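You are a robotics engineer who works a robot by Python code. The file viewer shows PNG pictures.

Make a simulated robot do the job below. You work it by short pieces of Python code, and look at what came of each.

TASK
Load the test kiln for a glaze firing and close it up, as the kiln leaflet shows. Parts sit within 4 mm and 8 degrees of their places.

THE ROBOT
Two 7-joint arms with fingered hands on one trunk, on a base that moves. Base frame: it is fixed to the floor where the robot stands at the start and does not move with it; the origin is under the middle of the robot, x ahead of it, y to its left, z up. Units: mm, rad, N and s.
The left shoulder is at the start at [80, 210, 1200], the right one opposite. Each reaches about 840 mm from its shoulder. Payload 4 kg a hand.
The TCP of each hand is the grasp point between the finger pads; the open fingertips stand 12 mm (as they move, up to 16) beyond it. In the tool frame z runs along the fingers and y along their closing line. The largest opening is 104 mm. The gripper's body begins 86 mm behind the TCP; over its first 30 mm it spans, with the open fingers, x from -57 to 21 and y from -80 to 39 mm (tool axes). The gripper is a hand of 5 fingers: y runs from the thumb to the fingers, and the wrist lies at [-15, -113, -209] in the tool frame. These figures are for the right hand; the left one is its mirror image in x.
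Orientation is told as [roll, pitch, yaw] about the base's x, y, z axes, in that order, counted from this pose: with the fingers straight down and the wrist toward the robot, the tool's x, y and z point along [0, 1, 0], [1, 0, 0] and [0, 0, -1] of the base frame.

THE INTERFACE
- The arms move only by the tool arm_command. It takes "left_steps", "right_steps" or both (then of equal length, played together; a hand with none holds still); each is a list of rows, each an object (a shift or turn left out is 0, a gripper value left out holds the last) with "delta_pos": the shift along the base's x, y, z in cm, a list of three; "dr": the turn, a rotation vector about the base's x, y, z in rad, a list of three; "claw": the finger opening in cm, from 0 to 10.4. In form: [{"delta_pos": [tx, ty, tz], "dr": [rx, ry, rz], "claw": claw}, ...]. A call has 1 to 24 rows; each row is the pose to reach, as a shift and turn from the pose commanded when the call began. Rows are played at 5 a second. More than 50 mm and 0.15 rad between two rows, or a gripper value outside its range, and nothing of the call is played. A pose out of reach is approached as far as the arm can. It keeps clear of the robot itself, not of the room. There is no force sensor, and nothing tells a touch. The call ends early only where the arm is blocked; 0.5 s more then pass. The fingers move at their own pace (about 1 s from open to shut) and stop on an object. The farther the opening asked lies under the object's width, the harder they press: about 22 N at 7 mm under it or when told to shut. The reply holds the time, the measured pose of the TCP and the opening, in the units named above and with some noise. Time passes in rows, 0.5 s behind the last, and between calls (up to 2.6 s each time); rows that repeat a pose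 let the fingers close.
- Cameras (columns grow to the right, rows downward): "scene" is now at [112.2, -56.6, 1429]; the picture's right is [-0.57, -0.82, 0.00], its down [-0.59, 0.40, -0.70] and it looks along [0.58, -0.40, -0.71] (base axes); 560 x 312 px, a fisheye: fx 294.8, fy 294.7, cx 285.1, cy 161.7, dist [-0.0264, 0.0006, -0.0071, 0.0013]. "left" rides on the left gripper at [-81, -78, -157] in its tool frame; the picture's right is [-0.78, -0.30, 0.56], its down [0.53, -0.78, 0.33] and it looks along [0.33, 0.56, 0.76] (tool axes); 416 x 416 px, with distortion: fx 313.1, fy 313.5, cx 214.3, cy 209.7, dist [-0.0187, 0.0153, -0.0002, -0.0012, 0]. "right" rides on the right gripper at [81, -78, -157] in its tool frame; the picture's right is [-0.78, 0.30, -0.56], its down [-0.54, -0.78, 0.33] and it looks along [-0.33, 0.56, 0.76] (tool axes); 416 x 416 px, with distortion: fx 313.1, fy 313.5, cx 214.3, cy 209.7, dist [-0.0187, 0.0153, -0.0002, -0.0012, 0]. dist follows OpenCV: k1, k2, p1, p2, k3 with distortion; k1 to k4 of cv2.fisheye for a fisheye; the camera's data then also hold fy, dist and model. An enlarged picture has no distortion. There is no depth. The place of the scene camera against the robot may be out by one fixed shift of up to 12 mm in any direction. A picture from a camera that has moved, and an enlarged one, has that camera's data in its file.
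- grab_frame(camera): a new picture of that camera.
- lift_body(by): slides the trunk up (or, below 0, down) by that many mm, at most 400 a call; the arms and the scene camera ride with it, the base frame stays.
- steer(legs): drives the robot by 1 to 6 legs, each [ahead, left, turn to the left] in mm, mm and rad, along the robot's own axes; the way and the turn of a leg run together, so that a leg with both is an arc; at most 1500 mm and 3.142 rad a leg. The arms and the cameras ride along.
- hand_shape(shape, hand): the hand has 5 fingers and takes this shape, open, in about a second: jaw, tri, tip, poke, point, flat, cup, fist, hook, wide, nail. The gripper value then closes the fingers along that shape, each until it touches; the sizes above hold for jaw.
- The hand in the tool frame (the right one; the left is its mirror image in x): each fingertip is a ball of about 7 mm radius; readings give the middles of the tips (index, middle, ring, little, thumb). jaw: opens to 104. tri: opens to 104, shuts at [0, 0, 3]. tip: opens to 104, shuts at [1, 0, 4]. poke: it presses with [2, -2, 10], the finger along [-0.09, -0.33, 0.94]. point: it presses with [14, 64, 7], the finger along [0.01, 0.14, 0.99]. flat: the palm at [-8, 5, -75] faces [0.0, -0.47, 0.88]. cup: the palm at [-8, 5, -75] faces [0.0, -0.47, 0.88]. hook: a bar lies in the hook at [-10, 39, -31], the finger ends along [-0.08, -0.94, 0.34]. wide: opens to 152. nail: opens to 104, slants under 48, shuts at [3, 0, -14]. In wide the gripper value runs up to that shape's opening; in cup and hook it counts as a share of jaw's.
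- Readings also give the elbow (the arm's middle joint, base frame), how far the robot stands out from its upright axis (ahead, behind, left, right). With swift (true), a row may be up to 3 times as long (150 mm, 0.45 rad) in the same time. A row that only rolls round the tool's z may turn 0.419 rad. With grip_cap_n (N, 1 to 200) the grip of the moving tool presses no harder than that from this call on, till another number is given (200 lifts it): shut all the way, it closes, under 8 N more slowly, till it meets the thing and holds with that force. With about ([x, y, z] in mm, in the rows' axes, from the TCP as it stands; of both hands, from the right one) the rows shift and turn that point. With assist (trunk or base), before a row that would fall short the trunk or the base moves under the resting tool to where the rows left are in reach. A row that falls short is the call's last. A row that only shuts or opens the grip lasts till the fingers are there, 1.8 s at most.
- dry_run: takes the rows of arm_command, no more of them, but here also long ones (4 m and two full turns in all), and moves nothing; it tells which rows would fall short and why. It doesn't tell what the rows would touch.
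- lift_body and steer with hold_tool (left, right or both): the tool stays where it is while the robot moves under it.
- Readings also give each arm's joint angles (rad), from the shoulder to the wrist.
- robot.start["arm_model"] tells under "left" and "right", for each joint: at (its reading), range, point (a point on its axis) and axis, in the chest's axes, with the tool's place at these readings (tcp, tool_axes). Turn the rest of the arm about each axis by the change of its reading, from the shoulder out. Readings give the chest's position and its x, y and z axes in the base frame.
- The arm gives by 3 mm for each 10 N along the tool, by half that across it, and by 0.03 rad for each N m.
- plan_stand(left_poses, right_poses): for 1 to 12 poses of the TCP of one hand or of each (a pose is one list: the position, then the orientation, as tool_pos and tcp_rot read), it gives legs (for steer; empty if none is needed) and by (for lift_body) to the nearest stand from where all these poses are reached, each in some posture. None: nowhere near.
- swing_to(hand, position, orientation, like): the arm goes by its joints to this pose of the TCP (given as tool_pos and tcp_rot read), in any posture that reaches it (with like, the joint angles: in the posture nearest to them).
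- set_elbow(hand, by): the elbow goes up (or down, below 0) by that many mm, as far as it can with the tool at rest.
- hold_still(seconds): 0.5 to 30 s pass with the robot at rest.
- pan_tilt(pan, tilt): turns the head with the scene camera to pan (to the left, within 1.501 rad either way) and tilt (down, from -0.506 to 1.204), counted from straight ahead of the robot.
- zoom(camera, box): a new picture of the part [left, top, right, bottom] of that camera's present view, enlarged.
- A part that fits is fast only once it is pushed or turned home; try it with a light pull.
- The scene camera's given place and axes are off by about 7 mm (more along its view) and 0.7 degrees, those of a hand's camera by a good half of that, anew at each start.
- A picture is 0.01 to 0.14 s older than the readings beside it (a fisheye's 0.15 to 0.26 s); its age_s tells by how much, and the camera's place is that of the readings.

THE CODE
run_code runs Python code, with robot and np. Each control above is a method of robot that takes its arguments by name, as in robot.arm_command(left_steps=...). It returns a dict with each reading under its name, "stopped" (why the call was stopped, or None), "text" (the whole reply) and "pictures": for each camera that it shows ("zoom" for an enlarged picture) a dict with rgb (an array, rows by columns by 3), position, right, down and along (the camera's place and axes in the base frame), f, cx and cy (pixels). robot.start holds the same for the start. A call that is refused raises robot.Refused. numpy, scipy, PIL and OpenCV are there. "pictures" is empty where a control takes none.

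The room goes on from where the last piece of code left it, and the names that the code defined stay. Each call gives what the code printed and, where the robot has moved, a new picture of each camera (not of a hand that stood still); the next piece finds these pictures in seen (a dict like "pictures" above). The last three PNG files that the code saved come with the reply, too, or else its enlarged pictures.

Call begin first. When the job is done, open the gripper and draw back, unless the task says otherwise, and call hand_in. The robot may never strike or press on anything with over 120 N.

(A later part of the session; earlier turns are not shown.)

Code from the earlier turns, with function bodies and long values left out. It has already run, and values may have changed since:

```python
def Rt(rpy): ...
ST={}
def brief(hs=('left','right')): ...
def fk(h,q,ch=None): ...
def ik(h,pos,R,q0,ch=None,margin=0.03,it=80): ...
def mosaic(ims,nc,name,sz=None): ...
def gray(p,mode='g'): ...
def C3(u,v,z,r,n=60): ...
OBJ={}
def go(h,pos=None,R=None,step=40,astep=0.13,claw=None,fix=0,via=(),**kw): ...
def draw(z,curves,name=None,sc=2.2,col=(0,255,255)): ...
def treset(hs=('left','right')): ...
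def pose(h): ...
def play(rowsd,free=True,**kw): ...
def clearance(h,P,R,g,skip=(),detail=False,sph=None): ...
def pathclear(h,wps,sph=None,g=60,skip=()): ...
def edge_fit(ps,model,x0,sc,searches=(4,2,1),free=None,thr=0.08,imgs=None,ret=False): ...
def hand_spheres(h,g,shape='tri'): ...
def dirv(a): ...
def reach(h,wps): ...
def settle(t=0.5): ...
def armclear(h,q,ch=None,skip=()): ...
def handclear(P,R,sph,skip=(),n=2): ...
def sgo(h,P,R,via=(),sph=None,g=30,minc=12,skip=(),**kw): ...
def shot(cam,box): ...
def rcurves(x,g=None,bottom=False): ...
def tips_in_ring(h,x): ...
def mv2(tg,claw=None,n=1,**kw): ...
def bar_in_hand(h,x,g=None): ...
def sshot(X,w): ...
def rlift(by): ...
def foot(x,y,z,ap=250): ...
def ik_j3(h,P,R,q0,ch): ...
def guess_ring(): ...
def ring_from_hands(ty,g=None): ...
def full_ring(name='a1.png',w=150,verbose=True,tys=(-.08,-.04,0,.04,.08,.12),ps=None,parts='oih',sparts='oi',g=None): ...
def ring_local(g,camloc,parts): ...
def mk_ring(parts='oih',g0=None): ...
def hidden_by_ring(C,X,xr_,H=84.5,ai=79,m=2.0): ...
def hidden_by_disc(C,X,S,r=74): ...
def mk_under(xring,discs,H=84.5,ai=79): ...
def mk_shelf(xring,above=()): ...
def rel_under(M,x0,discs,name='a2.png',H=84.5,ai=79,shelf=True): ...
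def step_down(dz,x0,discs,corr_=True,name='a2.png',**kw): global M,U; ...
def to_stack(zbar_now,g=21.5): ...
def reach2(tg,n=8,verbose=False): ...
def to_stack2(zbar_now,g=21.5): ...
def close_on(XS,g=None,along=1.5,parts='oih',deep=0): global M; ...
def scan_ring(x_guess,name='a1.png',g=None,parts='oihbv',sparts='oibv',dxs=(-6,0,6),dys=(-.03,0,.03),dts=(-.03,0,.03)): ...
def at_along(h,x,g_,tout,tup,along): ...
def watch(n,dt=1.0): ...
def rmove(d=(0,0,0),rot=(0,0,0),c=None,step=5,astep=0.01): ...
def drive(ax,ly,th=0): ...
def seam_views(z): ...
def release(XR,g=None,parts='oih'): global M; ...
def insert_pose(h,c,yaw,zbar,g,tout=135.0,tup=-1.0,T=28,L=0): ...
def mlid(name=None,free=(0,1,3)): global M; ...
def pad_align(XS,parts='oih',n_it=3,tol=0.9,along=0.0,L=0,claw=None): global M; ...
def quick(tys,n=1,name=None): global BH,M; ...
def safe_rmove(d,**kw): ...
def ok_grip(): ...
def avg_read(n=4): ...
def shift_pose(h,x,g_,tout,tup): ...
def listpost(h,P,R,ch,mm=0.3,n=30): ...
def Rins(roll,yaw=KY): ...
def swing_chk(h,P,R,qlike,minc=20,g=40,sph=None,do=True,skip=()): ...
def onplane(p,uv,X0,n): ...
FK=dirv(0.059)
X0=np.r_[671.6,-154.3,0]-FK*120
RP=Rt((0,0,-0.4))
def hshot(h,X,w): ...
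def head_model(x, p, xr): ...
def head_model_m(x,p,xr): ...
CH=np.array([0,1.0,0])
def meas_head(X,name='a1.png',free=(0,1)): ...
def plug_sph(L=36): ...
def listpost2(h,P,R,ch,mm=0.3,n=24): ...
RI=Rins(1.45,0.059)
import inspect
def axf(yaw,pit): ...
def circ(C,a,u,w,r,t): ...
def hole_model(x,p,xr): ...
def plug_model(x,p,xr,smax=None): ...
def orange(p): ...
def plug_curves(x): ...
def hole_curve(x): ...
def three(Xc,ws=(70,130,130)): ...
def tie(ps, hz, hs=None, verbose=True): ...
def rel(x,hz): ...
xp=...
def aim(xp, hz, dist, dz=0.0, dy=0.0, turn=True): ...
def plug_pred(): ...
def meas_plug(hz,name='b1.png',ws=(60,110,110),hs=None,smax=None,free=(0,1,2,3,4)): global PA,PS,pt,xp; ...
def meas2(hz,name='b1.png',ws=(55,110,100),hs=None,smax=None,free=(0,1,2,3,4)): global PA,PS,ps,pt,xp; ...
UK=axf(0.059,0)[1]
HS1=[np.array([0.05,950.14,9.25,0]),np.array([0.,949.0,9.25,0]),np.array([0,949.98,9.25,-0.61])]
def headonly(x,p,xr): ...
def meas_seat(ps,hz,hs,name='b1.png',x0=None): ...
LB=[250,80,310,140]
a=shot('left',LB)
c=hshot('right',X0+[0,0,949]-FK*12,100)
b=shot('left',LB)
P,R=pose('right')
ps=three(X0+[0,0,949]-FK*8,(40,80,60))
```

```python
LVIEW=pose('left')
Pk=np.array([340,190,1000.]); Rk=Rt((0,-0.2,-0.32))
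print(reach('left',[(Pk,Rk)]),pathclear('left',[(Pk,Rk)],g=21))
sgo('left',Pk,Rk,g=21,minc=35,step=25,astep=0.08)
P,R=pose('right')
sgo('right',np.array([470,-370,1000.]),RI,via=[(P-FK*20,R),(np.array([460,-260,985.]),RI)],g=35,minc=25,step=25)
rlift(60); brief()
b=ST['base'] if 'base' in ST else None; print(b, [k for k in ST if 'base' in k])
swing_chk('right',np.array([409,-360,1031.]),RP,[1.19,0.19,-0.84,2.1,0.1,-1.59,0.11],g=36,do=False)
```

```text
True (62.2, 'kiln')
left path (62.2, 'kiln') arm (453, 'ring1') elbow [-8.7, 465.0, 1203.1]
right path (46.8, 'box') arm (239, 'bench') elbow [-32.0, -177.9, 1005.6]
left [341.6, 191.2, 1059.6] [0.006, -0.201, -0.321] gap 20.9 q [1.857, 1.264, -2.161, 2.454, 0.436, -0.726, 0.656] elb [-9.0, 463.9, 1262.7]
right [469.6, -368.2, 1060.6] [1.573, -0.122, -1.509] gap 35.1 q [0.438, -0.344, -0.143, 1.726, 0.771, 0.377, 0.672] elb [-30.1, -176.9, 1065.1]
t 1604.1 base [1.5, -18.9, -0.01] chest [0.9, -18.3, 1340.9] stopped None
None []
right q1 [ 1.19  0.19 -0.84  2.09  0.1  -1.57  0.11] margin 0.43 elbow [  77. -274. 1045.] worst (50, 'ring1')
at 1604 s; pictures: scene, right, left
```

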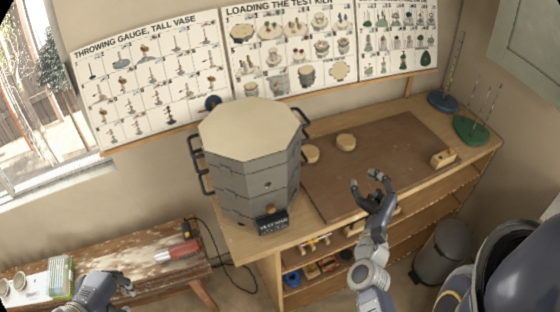

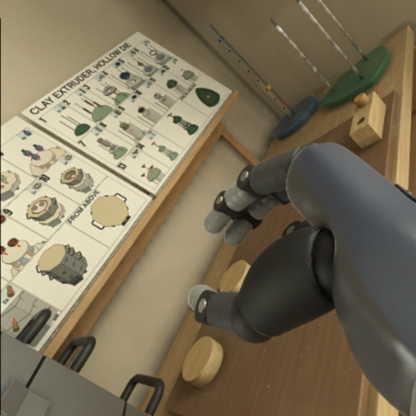

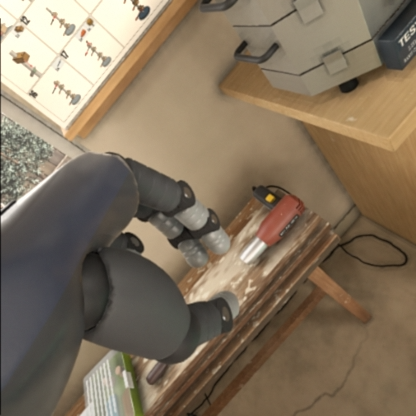

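```python
swing_chk('right',np.array([409,-360,1031.]),RP,[1.19,0.19,-0.84,2.1,0.1,-1.59,0.11],g=36)
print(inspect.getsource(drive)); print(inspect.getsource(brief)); print(OBJ['p2'],OBJ['block'])
for t in np.linspace(0,1,6):
    d=np.array([77,-359,0])*t
    print(t,[handclear(pose(h)[0]+d,pose(h)[1],hand_spheres(h,36))[0] for h in('left','right')])
```

```text
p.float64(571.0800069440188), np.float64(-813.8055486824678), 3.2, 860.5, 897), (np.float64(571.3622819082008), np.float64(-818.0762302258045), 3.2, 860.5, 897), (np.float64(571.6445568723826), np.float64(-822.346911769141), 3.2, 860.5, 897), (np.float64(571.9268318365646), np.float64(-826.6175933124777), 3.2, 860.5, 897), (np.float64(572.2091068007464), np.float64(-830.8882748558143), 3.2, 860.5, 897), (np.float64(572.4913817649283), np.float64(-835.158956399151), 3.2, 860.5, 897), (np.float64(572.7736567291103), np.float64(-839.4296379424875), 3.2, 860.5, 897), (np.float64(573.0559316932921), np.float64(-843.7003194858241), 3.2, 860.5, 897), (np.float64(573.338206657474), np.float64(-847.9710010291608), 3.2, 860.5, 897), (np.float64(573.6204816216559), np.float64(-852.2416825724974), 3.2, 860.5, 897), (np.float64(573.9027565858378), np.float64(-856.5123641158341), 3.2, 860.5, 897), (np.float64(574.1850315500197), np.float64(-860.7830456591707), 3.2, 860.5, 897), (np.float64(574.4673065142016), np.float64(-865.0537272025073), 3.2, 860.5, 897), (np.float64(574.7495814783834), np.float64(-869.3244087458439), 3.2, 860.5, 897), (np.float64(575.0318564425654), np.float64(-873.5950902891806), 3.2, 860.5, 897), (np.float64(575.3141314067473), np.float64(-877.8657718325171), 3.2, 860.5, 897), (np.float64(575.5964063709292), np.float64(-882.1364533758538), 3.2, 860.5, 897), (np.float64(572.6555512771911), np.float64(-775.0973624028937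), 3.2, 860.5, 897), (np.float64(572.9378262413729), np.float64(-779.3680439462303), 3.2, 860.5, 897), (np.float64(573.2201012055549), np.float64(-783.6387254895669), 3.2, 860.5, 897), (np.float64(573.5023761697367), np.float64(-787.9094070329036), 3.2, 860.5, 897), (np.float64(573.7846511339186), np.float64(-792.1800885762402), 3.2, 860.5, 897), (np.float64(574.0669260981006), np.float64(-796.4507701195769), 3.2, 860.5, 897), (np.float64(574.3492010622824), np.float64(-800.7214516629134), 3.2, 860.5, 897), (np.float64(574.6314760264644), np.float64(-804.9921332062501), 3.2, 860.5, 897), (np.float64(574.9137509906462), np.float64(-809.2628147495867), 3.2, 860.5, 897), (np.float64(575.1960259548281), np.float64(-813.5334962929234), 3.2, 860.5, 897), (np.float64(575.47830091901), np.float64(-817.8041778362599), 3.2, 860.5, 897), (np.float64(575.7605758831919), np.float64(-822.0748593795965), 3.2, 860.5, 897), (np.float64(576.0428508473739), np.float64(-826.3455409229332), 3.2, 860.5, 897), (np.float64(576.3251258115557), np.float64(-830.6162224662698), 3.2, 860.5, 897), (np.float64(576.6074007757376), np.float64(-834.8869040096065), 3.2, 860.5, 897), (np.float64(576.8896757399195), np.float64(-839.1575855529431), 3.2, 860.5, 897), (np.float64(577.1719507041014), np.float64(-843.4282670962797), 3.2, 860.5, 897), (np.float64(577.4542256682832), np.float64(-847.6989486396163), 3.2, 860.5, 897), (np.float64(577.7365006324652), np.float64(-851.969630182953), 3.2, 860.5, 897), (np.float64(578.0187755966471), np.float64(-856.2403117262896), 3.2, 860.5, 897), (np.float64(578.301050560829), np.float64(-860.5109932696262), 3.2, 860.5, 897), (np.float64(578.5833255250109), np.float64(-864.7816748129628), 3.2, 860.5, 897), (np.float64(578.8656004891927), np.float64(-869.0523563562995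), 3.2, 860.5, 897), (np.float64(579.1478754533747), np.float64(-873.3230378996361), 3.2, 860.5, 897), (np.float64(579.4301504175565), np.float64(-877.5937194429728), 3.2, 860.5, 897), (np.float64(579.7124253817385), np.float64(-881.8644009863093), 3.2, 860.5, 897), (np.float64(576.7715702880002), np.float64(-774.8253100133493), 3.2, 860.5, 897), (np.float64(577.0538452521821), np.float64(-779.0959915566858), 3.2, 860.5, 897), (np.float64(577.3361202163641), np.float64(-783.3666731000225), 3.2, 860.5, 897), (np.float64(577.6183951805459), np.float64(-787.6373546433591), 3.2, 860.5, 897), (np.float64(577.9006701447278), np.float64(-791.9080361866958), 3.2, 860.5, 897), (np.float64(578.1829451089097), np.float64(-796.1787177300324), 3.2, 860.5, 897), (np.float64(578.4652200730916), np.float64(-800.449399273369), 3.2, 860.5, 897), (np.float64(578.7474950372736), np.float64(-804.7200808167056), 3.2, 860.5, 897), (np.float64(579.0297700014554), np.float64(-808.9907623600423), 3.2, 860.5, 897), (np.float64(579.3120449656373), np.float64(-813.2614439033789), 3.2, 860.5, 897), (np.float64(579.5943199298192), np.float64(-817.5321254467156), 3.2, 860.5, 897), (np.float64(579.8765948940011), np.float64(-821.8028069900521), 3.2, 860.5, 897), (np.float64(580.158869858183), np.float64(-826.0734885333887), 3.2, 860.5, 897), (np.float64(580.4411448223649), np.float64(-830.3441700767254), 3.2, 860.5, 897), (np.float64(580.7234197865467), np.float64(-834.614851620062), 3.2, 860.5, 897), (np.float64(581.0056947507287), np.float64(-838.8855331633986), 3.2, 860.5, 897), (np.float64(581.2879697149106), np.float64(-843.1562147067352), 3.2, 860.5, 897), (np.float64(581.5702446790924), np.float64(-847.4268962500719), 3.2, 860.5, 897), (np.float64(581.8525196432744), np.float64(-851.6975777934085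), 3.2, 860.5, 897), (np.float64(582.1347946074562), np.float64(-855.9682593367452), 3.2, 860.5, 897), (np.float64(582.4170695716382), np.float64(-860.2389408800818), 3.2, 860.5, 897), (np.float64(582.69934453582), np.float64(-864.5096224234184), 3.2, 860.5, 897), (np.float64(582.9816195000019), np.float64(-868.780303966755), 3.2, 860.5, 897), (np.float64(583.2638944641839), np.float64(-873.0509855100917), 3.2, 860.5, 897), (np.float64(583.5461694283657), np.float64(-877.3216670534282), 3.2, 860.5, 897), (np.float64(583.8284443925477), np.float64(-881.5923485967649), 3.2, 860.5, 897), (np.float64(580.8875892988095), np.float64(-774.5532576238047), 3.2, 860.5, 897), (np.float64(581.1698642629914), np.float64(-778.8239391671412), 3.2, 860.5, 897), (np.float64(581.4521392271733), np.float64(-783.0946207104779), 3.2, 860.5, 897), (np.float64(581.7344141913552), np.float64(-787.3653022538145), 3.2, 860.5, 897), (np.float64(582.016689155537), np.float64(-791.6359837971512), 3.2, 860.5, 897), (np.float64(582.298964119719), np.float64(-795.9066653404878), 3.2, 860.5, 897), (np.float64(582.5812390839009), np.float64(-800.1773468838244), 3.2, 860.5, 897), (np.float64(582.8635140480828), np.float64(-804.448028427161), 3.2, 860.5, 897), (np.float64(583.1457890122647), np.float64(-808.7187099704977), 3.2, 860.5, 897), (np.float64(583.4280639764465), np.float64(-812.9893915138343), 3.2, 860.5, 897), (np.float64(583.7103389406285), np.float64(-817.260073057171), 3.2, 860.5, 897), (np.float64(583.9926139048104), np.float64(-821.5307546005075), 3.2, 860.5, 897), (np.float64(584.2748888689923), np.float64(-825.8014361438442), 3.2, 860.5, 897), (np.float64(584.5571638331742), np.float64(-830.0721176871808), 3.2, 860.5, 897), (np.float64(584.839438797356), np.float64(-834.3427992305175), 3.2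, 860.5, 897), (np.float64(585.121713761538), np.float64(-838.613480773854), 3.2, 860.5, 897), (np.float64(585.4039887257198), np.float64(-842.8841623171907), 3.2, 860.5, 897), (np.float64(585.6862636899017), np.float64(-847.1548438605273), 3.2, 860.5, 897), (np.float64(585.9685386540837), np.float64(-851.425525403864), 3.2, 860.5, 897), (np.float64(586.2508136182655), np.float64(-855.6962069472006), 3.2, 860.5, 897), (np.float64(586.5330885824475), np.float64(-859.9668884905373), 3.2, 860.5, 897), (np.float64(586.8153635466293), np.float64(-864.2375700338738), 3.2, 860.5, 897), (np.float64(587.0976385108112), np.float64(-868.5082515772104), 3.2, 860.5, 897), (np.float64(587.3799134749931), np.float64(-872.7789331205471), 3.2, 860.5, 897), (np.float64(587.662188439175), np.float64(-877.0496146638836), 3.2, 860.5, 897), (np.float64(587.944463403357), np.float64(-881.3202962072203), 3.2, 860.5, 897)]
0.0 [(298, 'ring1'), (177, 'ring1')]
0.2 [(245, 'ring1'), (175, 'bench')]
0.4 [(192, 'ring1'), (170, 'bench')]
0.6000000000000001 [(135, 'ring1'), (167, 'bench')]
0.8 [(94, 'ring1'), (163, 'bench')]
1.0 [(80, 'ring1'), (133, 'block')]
at 1607 s; pictures: scene, right
```

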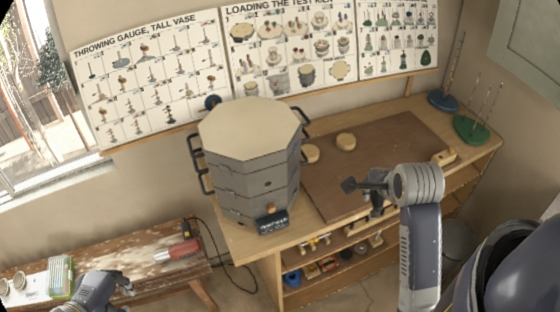

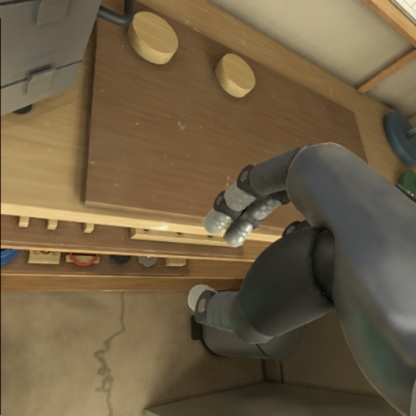

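```python
brief()
drive(81,-358,0); brief()
```

```text
left [341.3, 190.7, 1061.0] [0.006, -0.201, -0.321] gap 20.9 q [1.855, 1.269, -2.154, 2.459, 0.443, -0.726, 0.658] elb [-10.3, 468.8, 1259.1]
right [408.5, -361.3, 1031.1] [0.002, 0.003, -0.401] gap 35.1 q [1.131, 0.175, -0.766, 2.105, 0.087, -1.585, 0.087] elb [82.6, -266.5, 1040.6]
t 1607.3 base [1.5, -18.9, -0.01] chest [1.9, -17.0, 1340.3] stopped None
left [416.2, -171.7, 1060.8] [0.004, -0.205, -0.333] gap 20.9 q [1.857, 1.267, -2.155, 2.459, 0.442, -0.728, 0.658] elb [67.6, 105.6, 1261.9]
right [475.7, -723.3, 1031.4] [0.0, 0.001, -0.411] gap 35.1 q [1.133, 0.171, -0.764, 2.108, 0.089, -1.587, 0.084] elb [150.0, -629.0, 1046.6]
t 1609.8 base [69.8, -380.1, -0.02] chest [73.0, -373.4, 1340.2] stopped None
at 1610 s; pictures: scene, right, left
```

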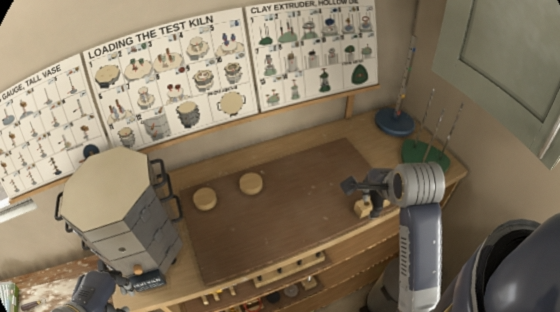

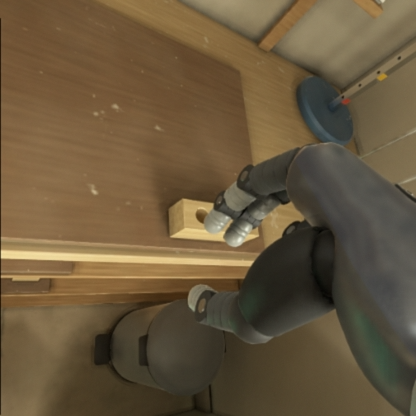

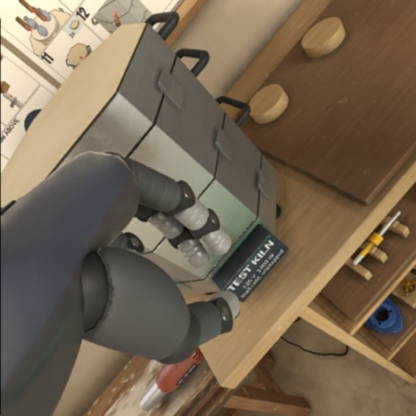

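```python
X2=np.array([567,-857.])
q=np.array(ST['right_joint angles']); P,R=pose('right')
wps=[np.r_[X2,990]-RP@CH,np.r_[X2,938]-RP@CH,np.r_[X2,911]-RP@CH]
prev=P
for w in wps:
    for t in np.linspace(0.25,1,4):
        Pt=prev+(w-prev)*t; q,e=ik('right',Pt,RP,q); c=clearance('right',Pt,RP,36,skip=[k for k in OBJ],detail=True)
        print(Pt.round(0),round(e,2),q.round(2),'elb',fk('right',q)[2][3].round(0),armclear('right',q),handclear(Pt,RP,hand_spheres('right',36),n=3),{k:round(float(v)) for k,v in c.items()})
    prev=w
print(reach('right',[(w,RP) for w in wps]))
```

```text
[ 498. -757. 1021.] 0.03 [ 1.15  0.28 -0.73  1.95  0.18 -1.51  0.06] elb [ 160. -652. 1049.] (59, 'counter') [(115, 'block'), (122, 'p2'), (149, 'bench')] {'cabinet': 182, 'leaflet': 294}
[ 521. -790. 1011.] 0.01 [ 1.14  0.37 -0.7   1.8   0.25 -1.43  0.04] elb [ 172. -677. 1057.] (57, 'counter') [(91, 'p2'), (102, 'block'), (137, 'bench')] {'cabinet': 150, 'leaflet': 274}
[ 543. -823. 1000.] 0.01 [ 1.12  0.47 -0.68  1.64  0.31 -1.35  0.02] elb [ 185. -701. 1068.] (62, 'counter') [(71, 'p2'), (92, 'block'), (120, 'cabinet')] {'cabinet': 120, 'leaflet': 255}
[ 566. -857.  990.] 0.02 [ 1.09  0.57 -0.66  1.46  0.37 -1.27 -0.01] elb [ 200. -722. 1081.] (71, 'counter') [(62, 'p2'), (82, 'block'), (91, 'cabinet')] {'cabinet': 91, 'leaflet': 237}
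[ 566. -857.  977.] 0.25 [ 1.09  0.55 -0.67  1.44  0.36 -1.23 -0.02] elb [ 197. -718. 1078.] (69, 'counter') [(49, 'p2'), (68, 'block'), (97, 'cabinet')] {'cabinet': 97, 'leaflet': 239}
[ 566. -857.  964.] 0.26 [ 1.1   0.53 -0.67  1.42  0.35 -1.2  -0.03] elb [ 195. -714. 1075.] (67, 'counter') [(37, 'p2'), (56, 'block'), (90, 'bench')] {'cabinet': 103, 'leaflet': 241}
[ 566. -857.  951.] 0.26 [ 1.1   0.51 -0.67  1.4   0.35 -1.16 -0.04] elb [ 192. -710. 1073.] (66, 'counter') [(25, 'p2'), (42, 'block'), (78, 'bench')] {'cabinet': 110, 'leaflet': 243}
[ 566. -857.  938.] 0.26 [ 1.1   0.5  -0.68  1.37  0.34 -1.12 -0.05] elb [ 191. -706. 1071.] (65, 'counter') [(14, 'p2'), (30, 'block'), (64, 'bench')] {'cabinet': 118, 'leaflet': 246}
[ 566. -857.  931.] 0.08 [ 1.1   0.49 -0.68  1.35  0.34 -1.1  -0.05] elb [ 190. -705. 1070.] (64, 'counter') [(9, 'p2'), (23, 'block'), (58, 'bench')] {'cabinet': 122, 'leaflet': 247}
[ 566. -857.  924.] 0.08 [ 1.1   0.48 -0.68  1.34  0.34 -1.08 -0.06] elb [ 189. -703. 1069.] (64, 'counter') [(6, 'p2'), (16, 'block'), (51, 'bench')] {'cabinet': 126, 'leaflet': 248}
[ 566. -857.  918.] 0.08 [ 1.1   0.48 -0.68  1.32  0.34 -1.06 -0.06] elb [ 188. -702. 1068.] (63, 'counter') [(6, 'p2'), (9, 'block'), (44, 'bench')] {'cabinet': 131, 'leaflet': 249}
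[ 566. -857.  911.] 0.08 [ 1.1   0.47 -0.68  1.31  0.34 -1.04 -0.07] elb [ 188. -700. 1068.] (63, 'counter') [(2, 'block'), (6, 'p2'), (38, 'bench')] {'cabinet': 135, 'leaflet': 251}
True
at 1610 s; pictures: scene
```

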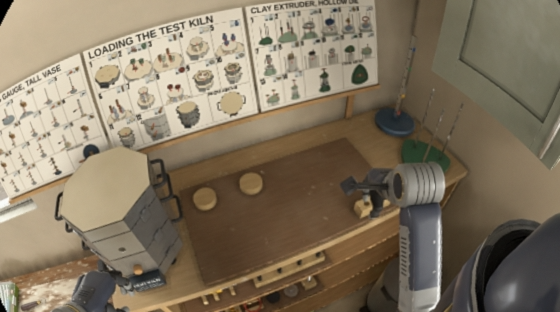

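```python
sgo('right',wps[1]+[0,0,3],RP,via=[(wps[0]-[0,0,15],RP)],g=36,minc=10,step=20); settle(); brief(('right',))
x=meas_head(X2,'b1.png')
```

```text
right path (15.9, 'p2') arm (64, 'counter') elbow [196.4, -709.3, 1071.0]
right [568.8, -857.9, 941.2] [0.004, 0.003, -0.401] gap 35.1 q [1.089, 0.496, -0.667, 1.395, 0.335, -1.143, -0.04] elb [196.4, -709.3, 1071.0]
t 1613.5 base [70.0, -380.3, -0.022] chest [74.6, -378.5, 1341.2] stopped None
head [ 565.5 -855.3  917.6   11.6   19. ] (78, 87, [42, 45]) in hand [ 1.2 -4.  24. ]
at 1615 s; pictures: scene, right, b1.png
```

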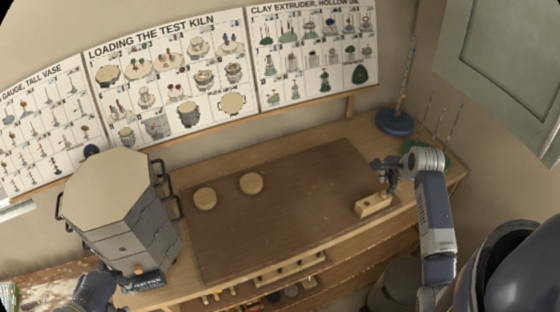

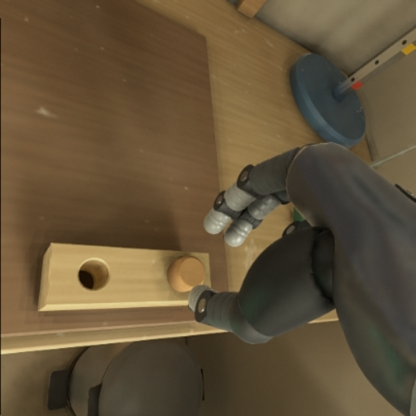

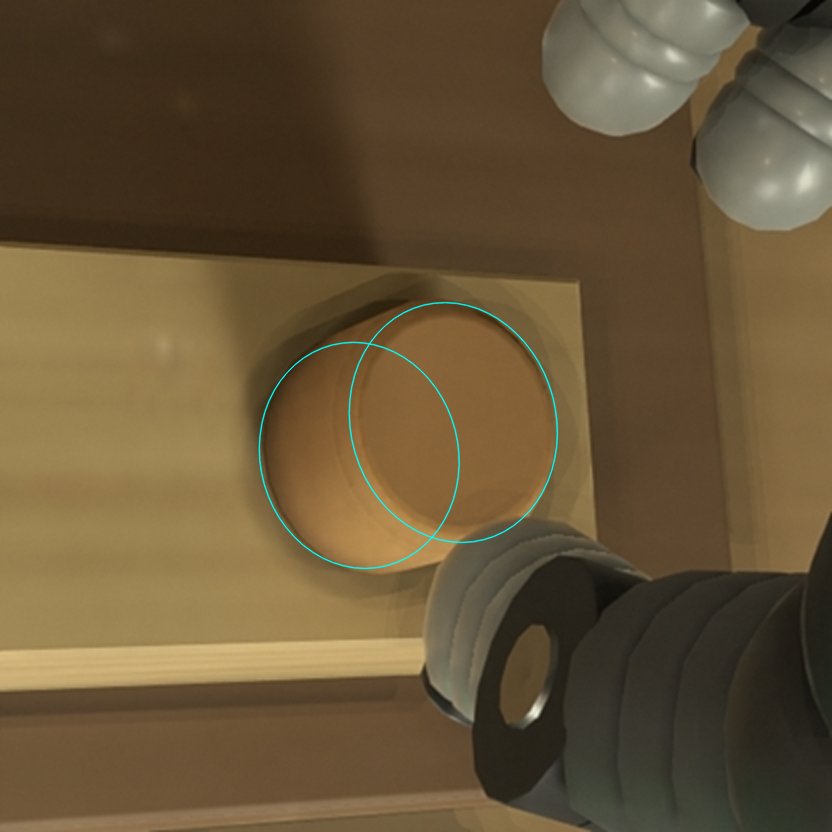

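```python
def meas_head2(X,name='b1.png',free=(0,1),zt=913.6):
    avg_read(3); p=hshot('right',np.r_[X[:2],906],110); x0=np.r_[X[:2],zt,11.45,16,10]
    x,i=edge_fit([p,p],head_model_m,x0,[1]*6,(3,1.5,0.9),free=list(free),thr=0.06,imgs=[gray(p),orange(p)])
    P,R=pose('right'); print('head',x[:5].round(1),i,'in hand',(R.T@(x[:3]-P)).round(1))
    if name: draw(p,[C3(*x[:2],x[2]-1,x[3]-1),C3(*x[:2],x[2]-x[4],x[3]-1)],name,sc=2)
    return x
x=meas_head2(np.array([566.5,-856.5]))
P,R=pose('right'); tgt=np.r_[x[:2],924]-RP@CH
go('right',tgt,RP,via=[(np.r_[tgt[:2],938],RP)],step=5); settle(); x=meas_head2(x,'b2.png'); brief(('right',))
```

```text
head [ 565.9 -856.   913.6   11.4   16. ] (54, 67, [36, 31]) in hand [ 0.8 -3.4 28. ]
head [ 566.5 -855.9  913.6   11.4   16. ] (63, 100, [53, 47]) in hand [0.3 2.3 9.7]
right [564.3, -855.1, 923.2] [0.004, 0.001, -0.401] gap 35.1 q [1.1, 0.456, -0.668, 1.379, 0.323, -1.098, -0.063] elb [187.5, -705.5, 1064.4]
t 1618.4 base [70.0, -380.3, -0.022] chest [74.6, -378.4, 1341.2] stopped None
at 1618 s; pictures: scene, right, b1.png, b2.png
```

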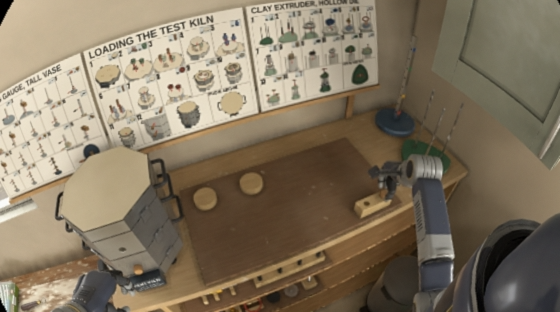

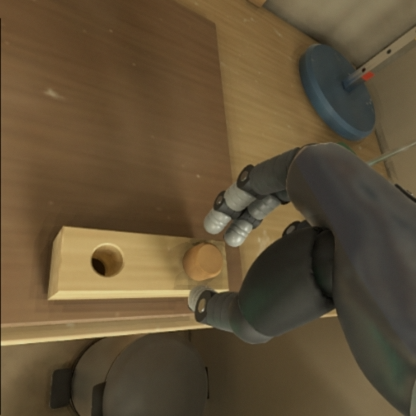

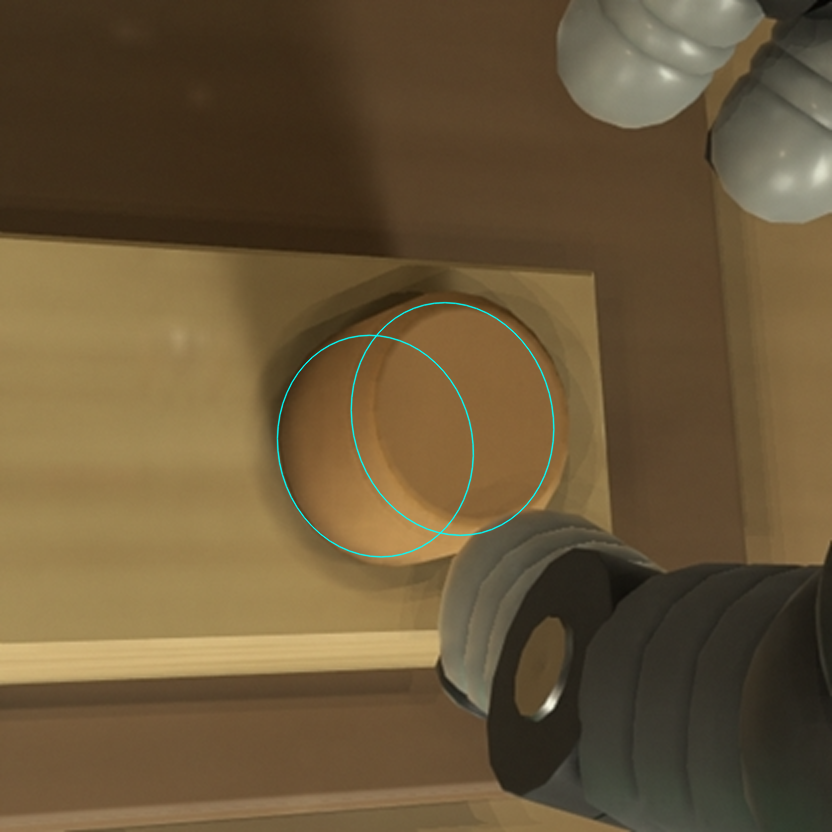

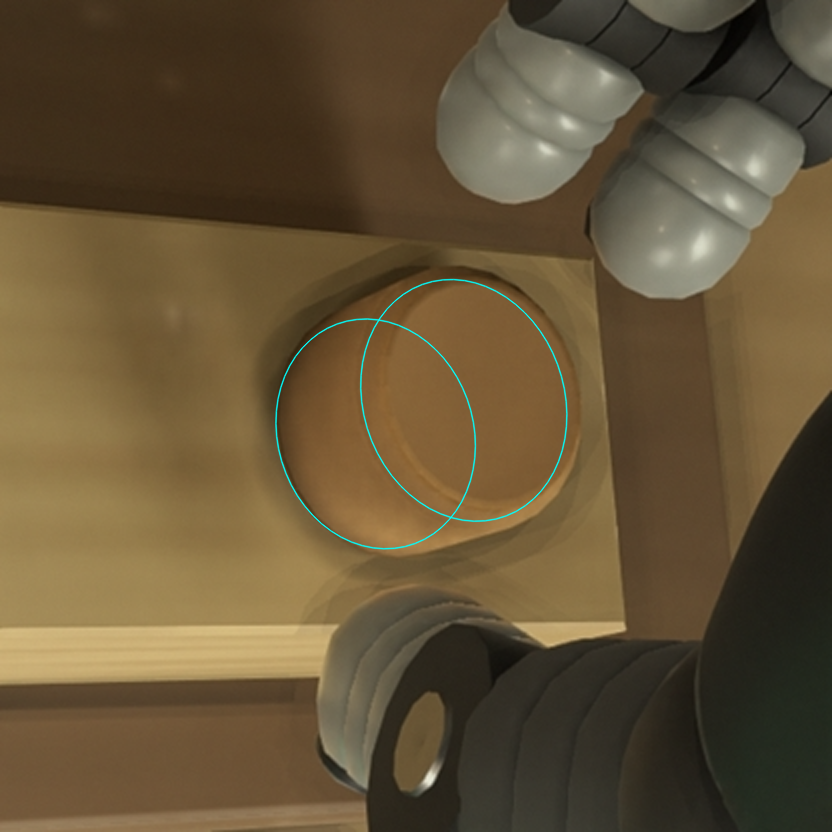

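```python
avg_read(3); pr=hshot('right',np.r_[x[:2],908],110); psn=sshot(np.r_[x[:2],908],40)
def head3(x,p,xr):
    # x: top centre, r, H ; chamfer 1.5 at top, 0.7 at the bottom
    r,H=x[3:5]; d=p['position'][:2]-xr[:2]; a0=np.arctan2(d[1],d[0]); half=np.arccos(min(xr[3]/np.linalg.norm(d),1)); X=[];T=[];O=[]
    for s in(-1,1):
        o=dirv(a0+s*half)
        for z in np.linspace(-H+2,-3,12): X.append(o*r+[0,0,z]); T.append([0,0,1.]); O.append(o)
    for a in a0+np.linspace(-half+0.2,half-0.2,22): X.append(dirv(a)*(r-x[5])+[0,0,-H+0.3]); T.append(dirv(a+np.pi/2)); O.append(dirv(a)+[0,0,-1])
    for a in a0+np.pi+np.linspace(-1.2,1.2,18): X.append(dirv(a)*(r-x[6])+[0,0,-x[7]]); T.append(dirv(a+np.pi/2)); O.append(dirv(a)+[0,0,1])
    return np.array(X)+x[:3],np.array(T),np.array(O),-np.ones(len(X))
for pp,free in [([pr],[0,1,2]),([pr],[0,1,2,4]),([pr,psn],[0,1,2]),([pr,psn],[0,1,2,3,4])]:
    y,i=edge_fit(pp,head3,[566,-856,917,11.45,16.2,0.1,0.0,1.5],[1]*8,(3,1.5,0.9),free=free,thr=0.06,imgs=[orange(p) for p in pp]); P,R=pose('right'); print(y.round(1),i,(R.T@(y[:3]-P)).round(1))
mosaic([draw(p,[C3(*y[:2],y[2]-1.5,y[3]),C3(*y[:2],y[2]-y[4],y[3])],sc=700/p['rgb'].shape[0]) for p in(pr,psn)],2,'b1.png')
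```

```text
[ 566.2 -855.5  915.9   11.4   16.2    0.1    0.     1.5] (53, 63, [63]) [0.6 1.9 7.5]
[ 565.  -852.6  919.7   11.4   14.2    0.1    0.     1.5] (61, 63, [63]) [ 2.9 -0.3  3.7]
[ 565.3 -853.6  920.    11.4   16.2    0.1    0.     1.5] (77, 99, [56, 43]) [2.1 0.4 3.4]
[ 565.3 -853.4  918.7   11.5   14.5    0.1    0.     1.5] (79, 93, [63, 30]) [2.3 0.2 4.6]
at 1619 s; pictures: scene, b1.png
```

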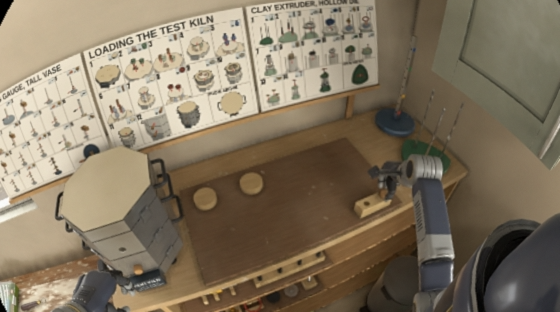

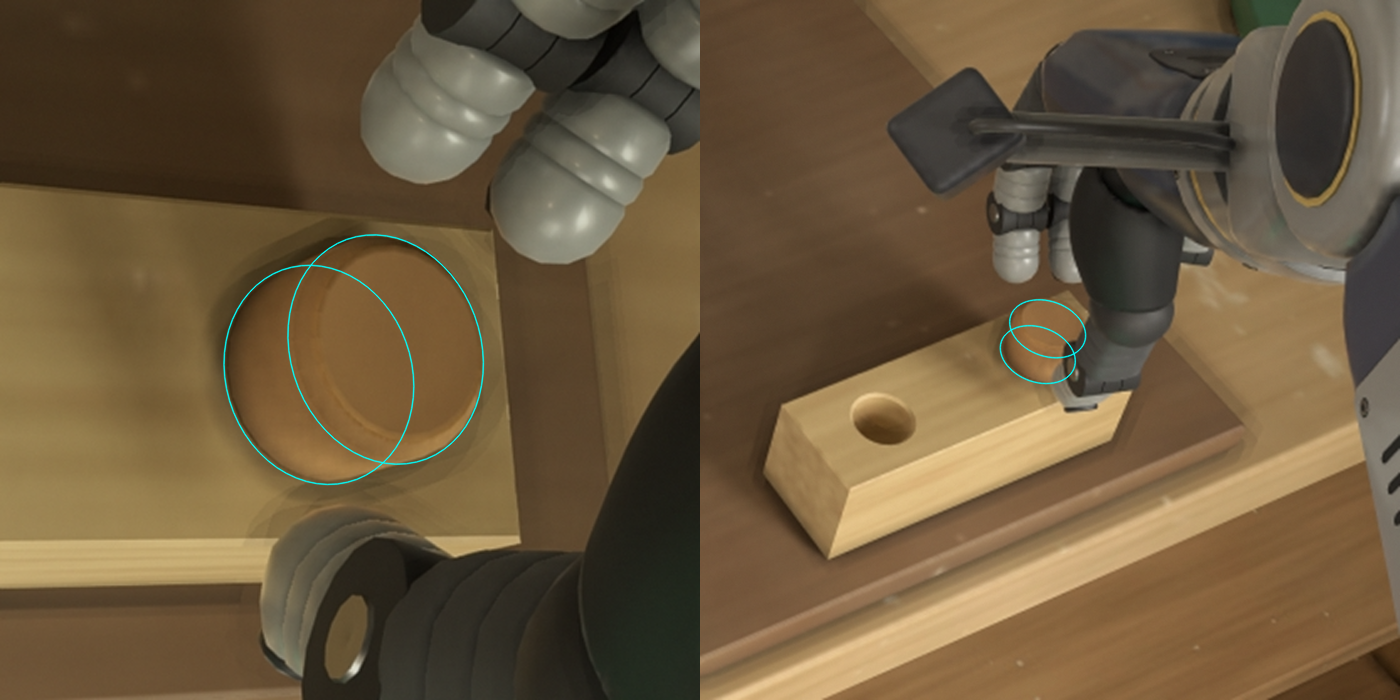

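```python
def mh(y0,free=(0,1),name='b1.png'):
    avg_read(3); pr=hshot('right',y0[:3]-[0,0,8],110); psn=sshot(y0[:3]-[0,0,8],30)
    y,i=edge_fit([pr],head3,y0,[1]*8,(3,1.5,0.9),free=list(free),thr=0.06,imgs=[orange(pr)]); P,R=pose('right'); print(y.round(1),i,'in hand',(R.T@(y[:3]-P)).round(1),'P',P.round(1),'gap',ST['right_finger_gap'])
    mosaic([draw(p,[C3(*y[:2],y[2]-1.5,y[3]),C3(*y[:2],y[2]-y[4],y[3])],sc=700/p['rgb'].shape[0]) for p in(pr,psn)],2,name); return y
y=np.array([565.4,-853.7,918.7,11.5,14.7,0.1,0,1.5])
tgt=np.r_[y[:2],915]-RP@np.array([-0.5,1,0])
go('right',tgt,RP,via=[(np.r_[tgt[:2],921],RP)],step=3); settle(); y=mh(y)
```

```text
[ 565.5 -852.3  918.7   11.5   14.7    0.1    0.     1.5] (57, 62, [62]) in hand [-0.1  1.3 -3.9] P [ 564.3 -851.7  914.8] gap 35.1
at 1622 s; pictures: scene, right, b1.png
```

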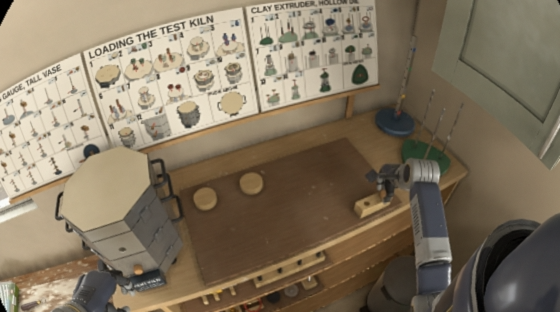

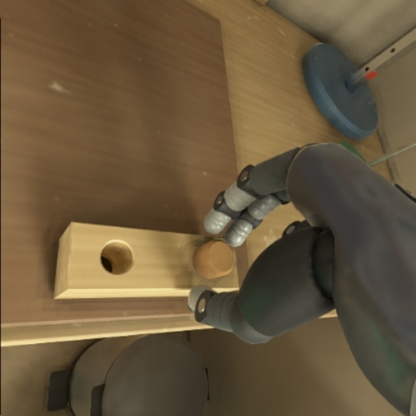

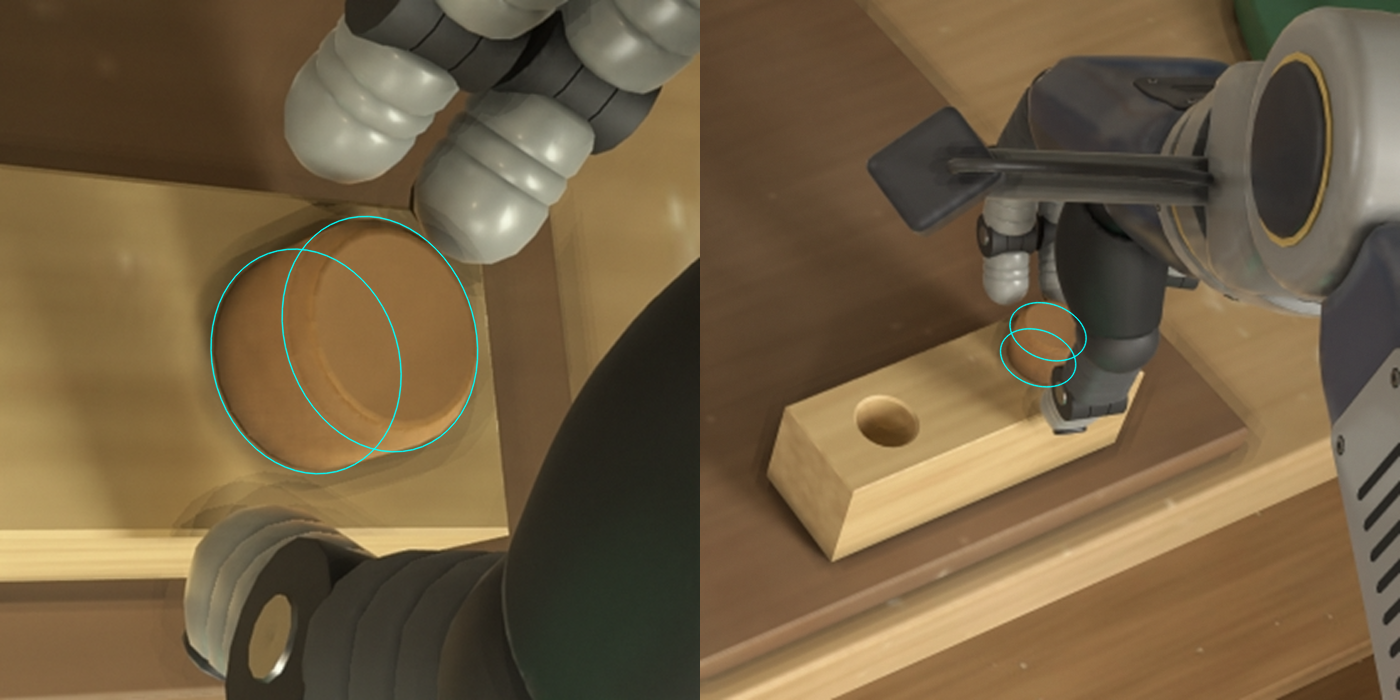

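```python
P,R=pose('right'); go('right',P+[0,0,-2.8],R,step=1.4); settle(); y=mh(y,name='b2.png')
play({'right':[{'claw':2.6}]*3+[{'claw':2.1}]*3+[{'claw':1.4}]*5},grip_cap_n=7); treset(('right',))
y=mh(y); brief(('right',))
```

```text
[ 565.3 -854.1  918.7   11.5   14.7    0.1    0.     1.5] (58, 61, [61]) in hand [-0.3  2.4 -6.6] P [ 563.2 -853.   912.1] gap 35.1
[ 564.2 -853.8  918.7   11.5   14.7    0.1    0.     1.5] (36, 44, [44]) in hand [-0.4  1.2 -6.5] P [ 563.3 -853.   912.2] gap 20.6
right [563.2, -853.5, 911.9] [-0.004, -0.005, -0.4] gap 20.6 q [1.1, 0.429, -0.672, 1.372, 0.3, -1.058, -0.066] elb [184.8, -692.3, 1062.1]
t 1628.9 base [70.0, -380.3, -0.02] chest [74.7, -378.4, 1341.2] stopped None
at 1629 s; pictures: scene, right, b2.png, b1.png
```

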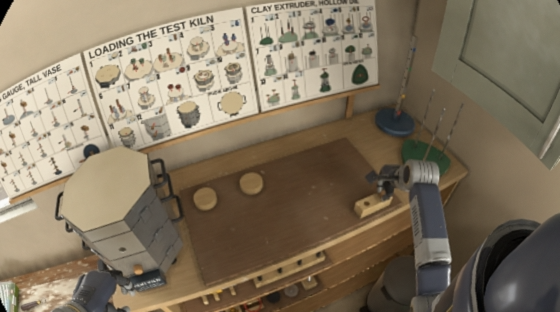

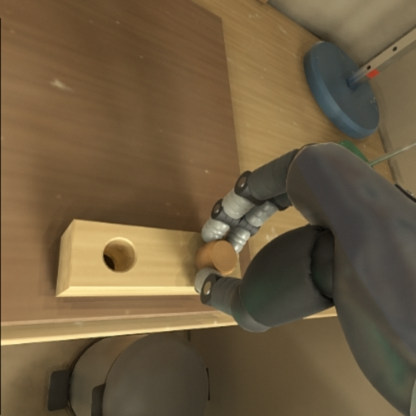

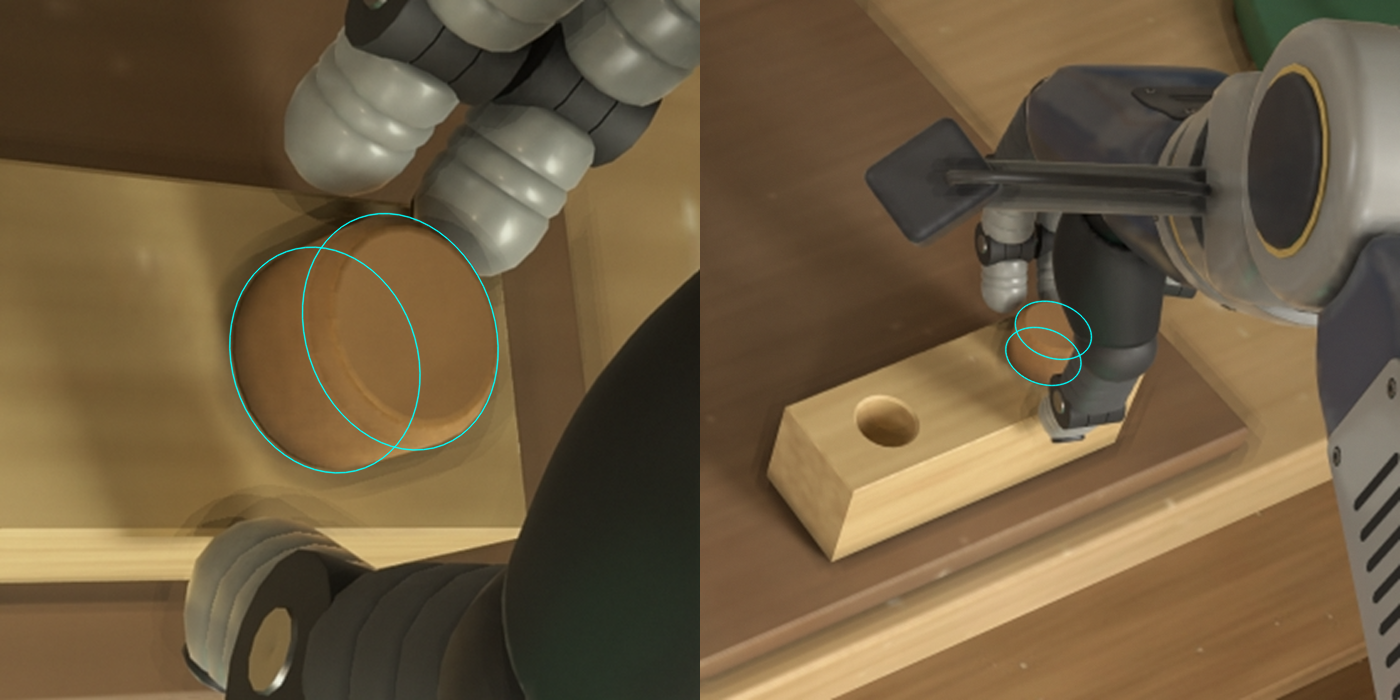

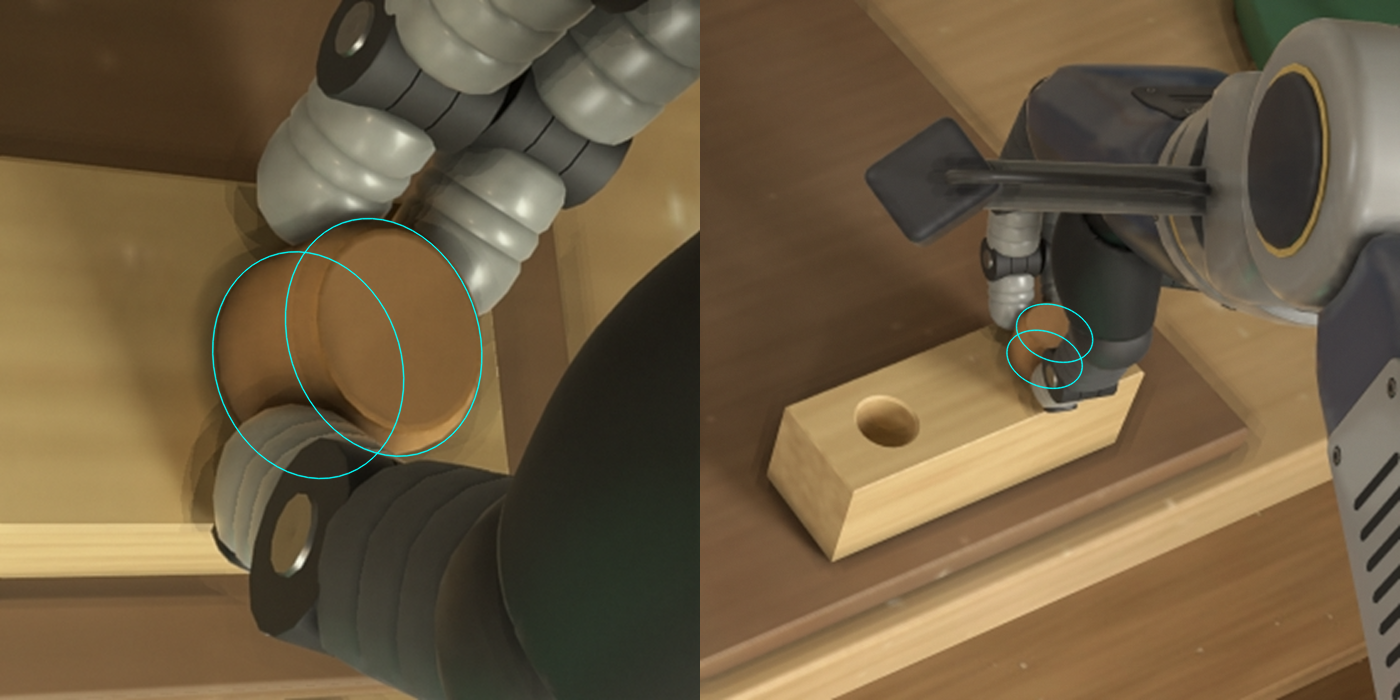

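```python
P,R=pose('right'); go('right',P+[0,0,15],R,step=3); a=sshot(np.r_[566,-840,905],36); a2=hshot('right',pose('right')[0]-[0,0,10],120); print(ST['right_finger_gap'])
mosaic([a2,a],2,'b1.png',700)
```

```text
18.6
at 1630 s; pictures: scene, right, b1.png
```

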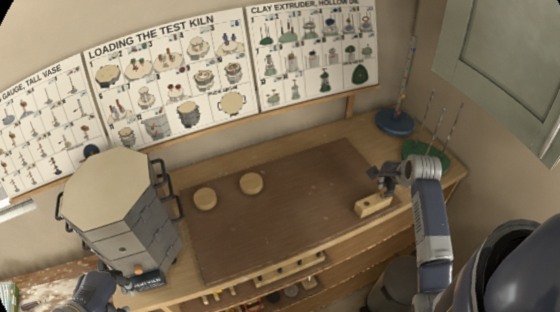

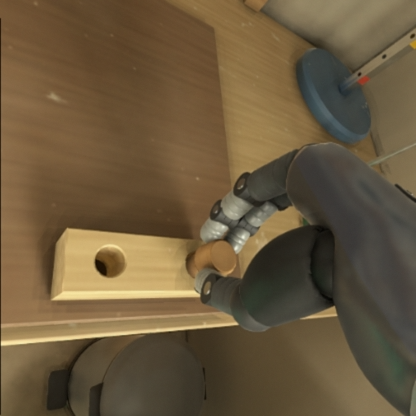

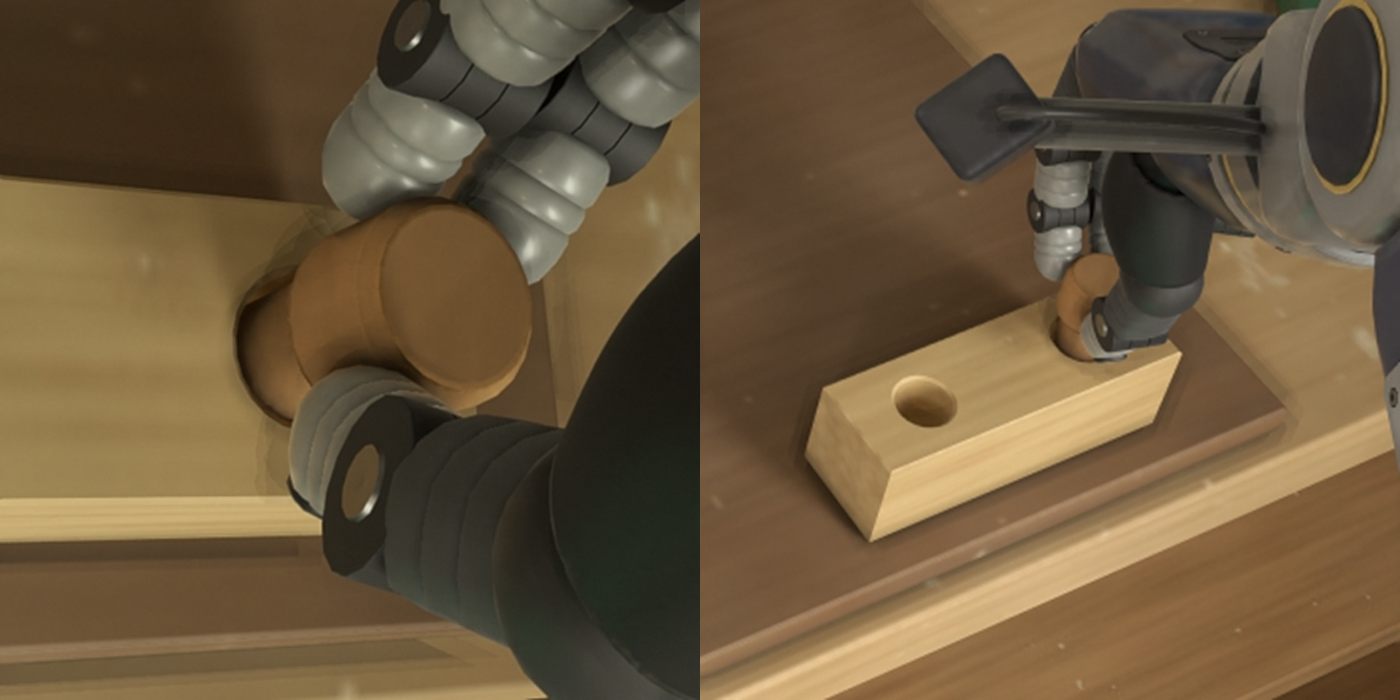

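```python
P,R=pose('right'); go('right',P+[0,0,42],R,step=6); a=sshot(np.r_[566,-840,915],40)
OBJ.pop('p2',None)
sph=np.vstack([hand_spheres('right',20),plug_sph(40)])
sgo('right',np.array([482,-722,1030.]),RP,via=[(np.array([545,-820,1000.]),RP)],sph=sph,minc=8,step=18); brief(('right',))
a2=hshot('right',pose('right')[0]-[0,0,15],120)
mosaic([a2,a],2,'b1.png',700)
```

```text
right path (25.6, 'block') arm (65, 'counter') elbow [150.1, -629.8, 1043.8]
right [481.5, -722.1, 1028.7] [-0.002, 0.003, -0.403] gap 18.3 q [1.094, 0.176, -0.75, 2.098, 0.077, -1.581, 0.091] elb [150.1, -629.8, 1043.8]
t 1634.7 base [70.0, -380.3, -0.022] chest [74.5, -378.1, 1341.1] stopped None
at 1635 s; pictures: scene, right, b1.png
```

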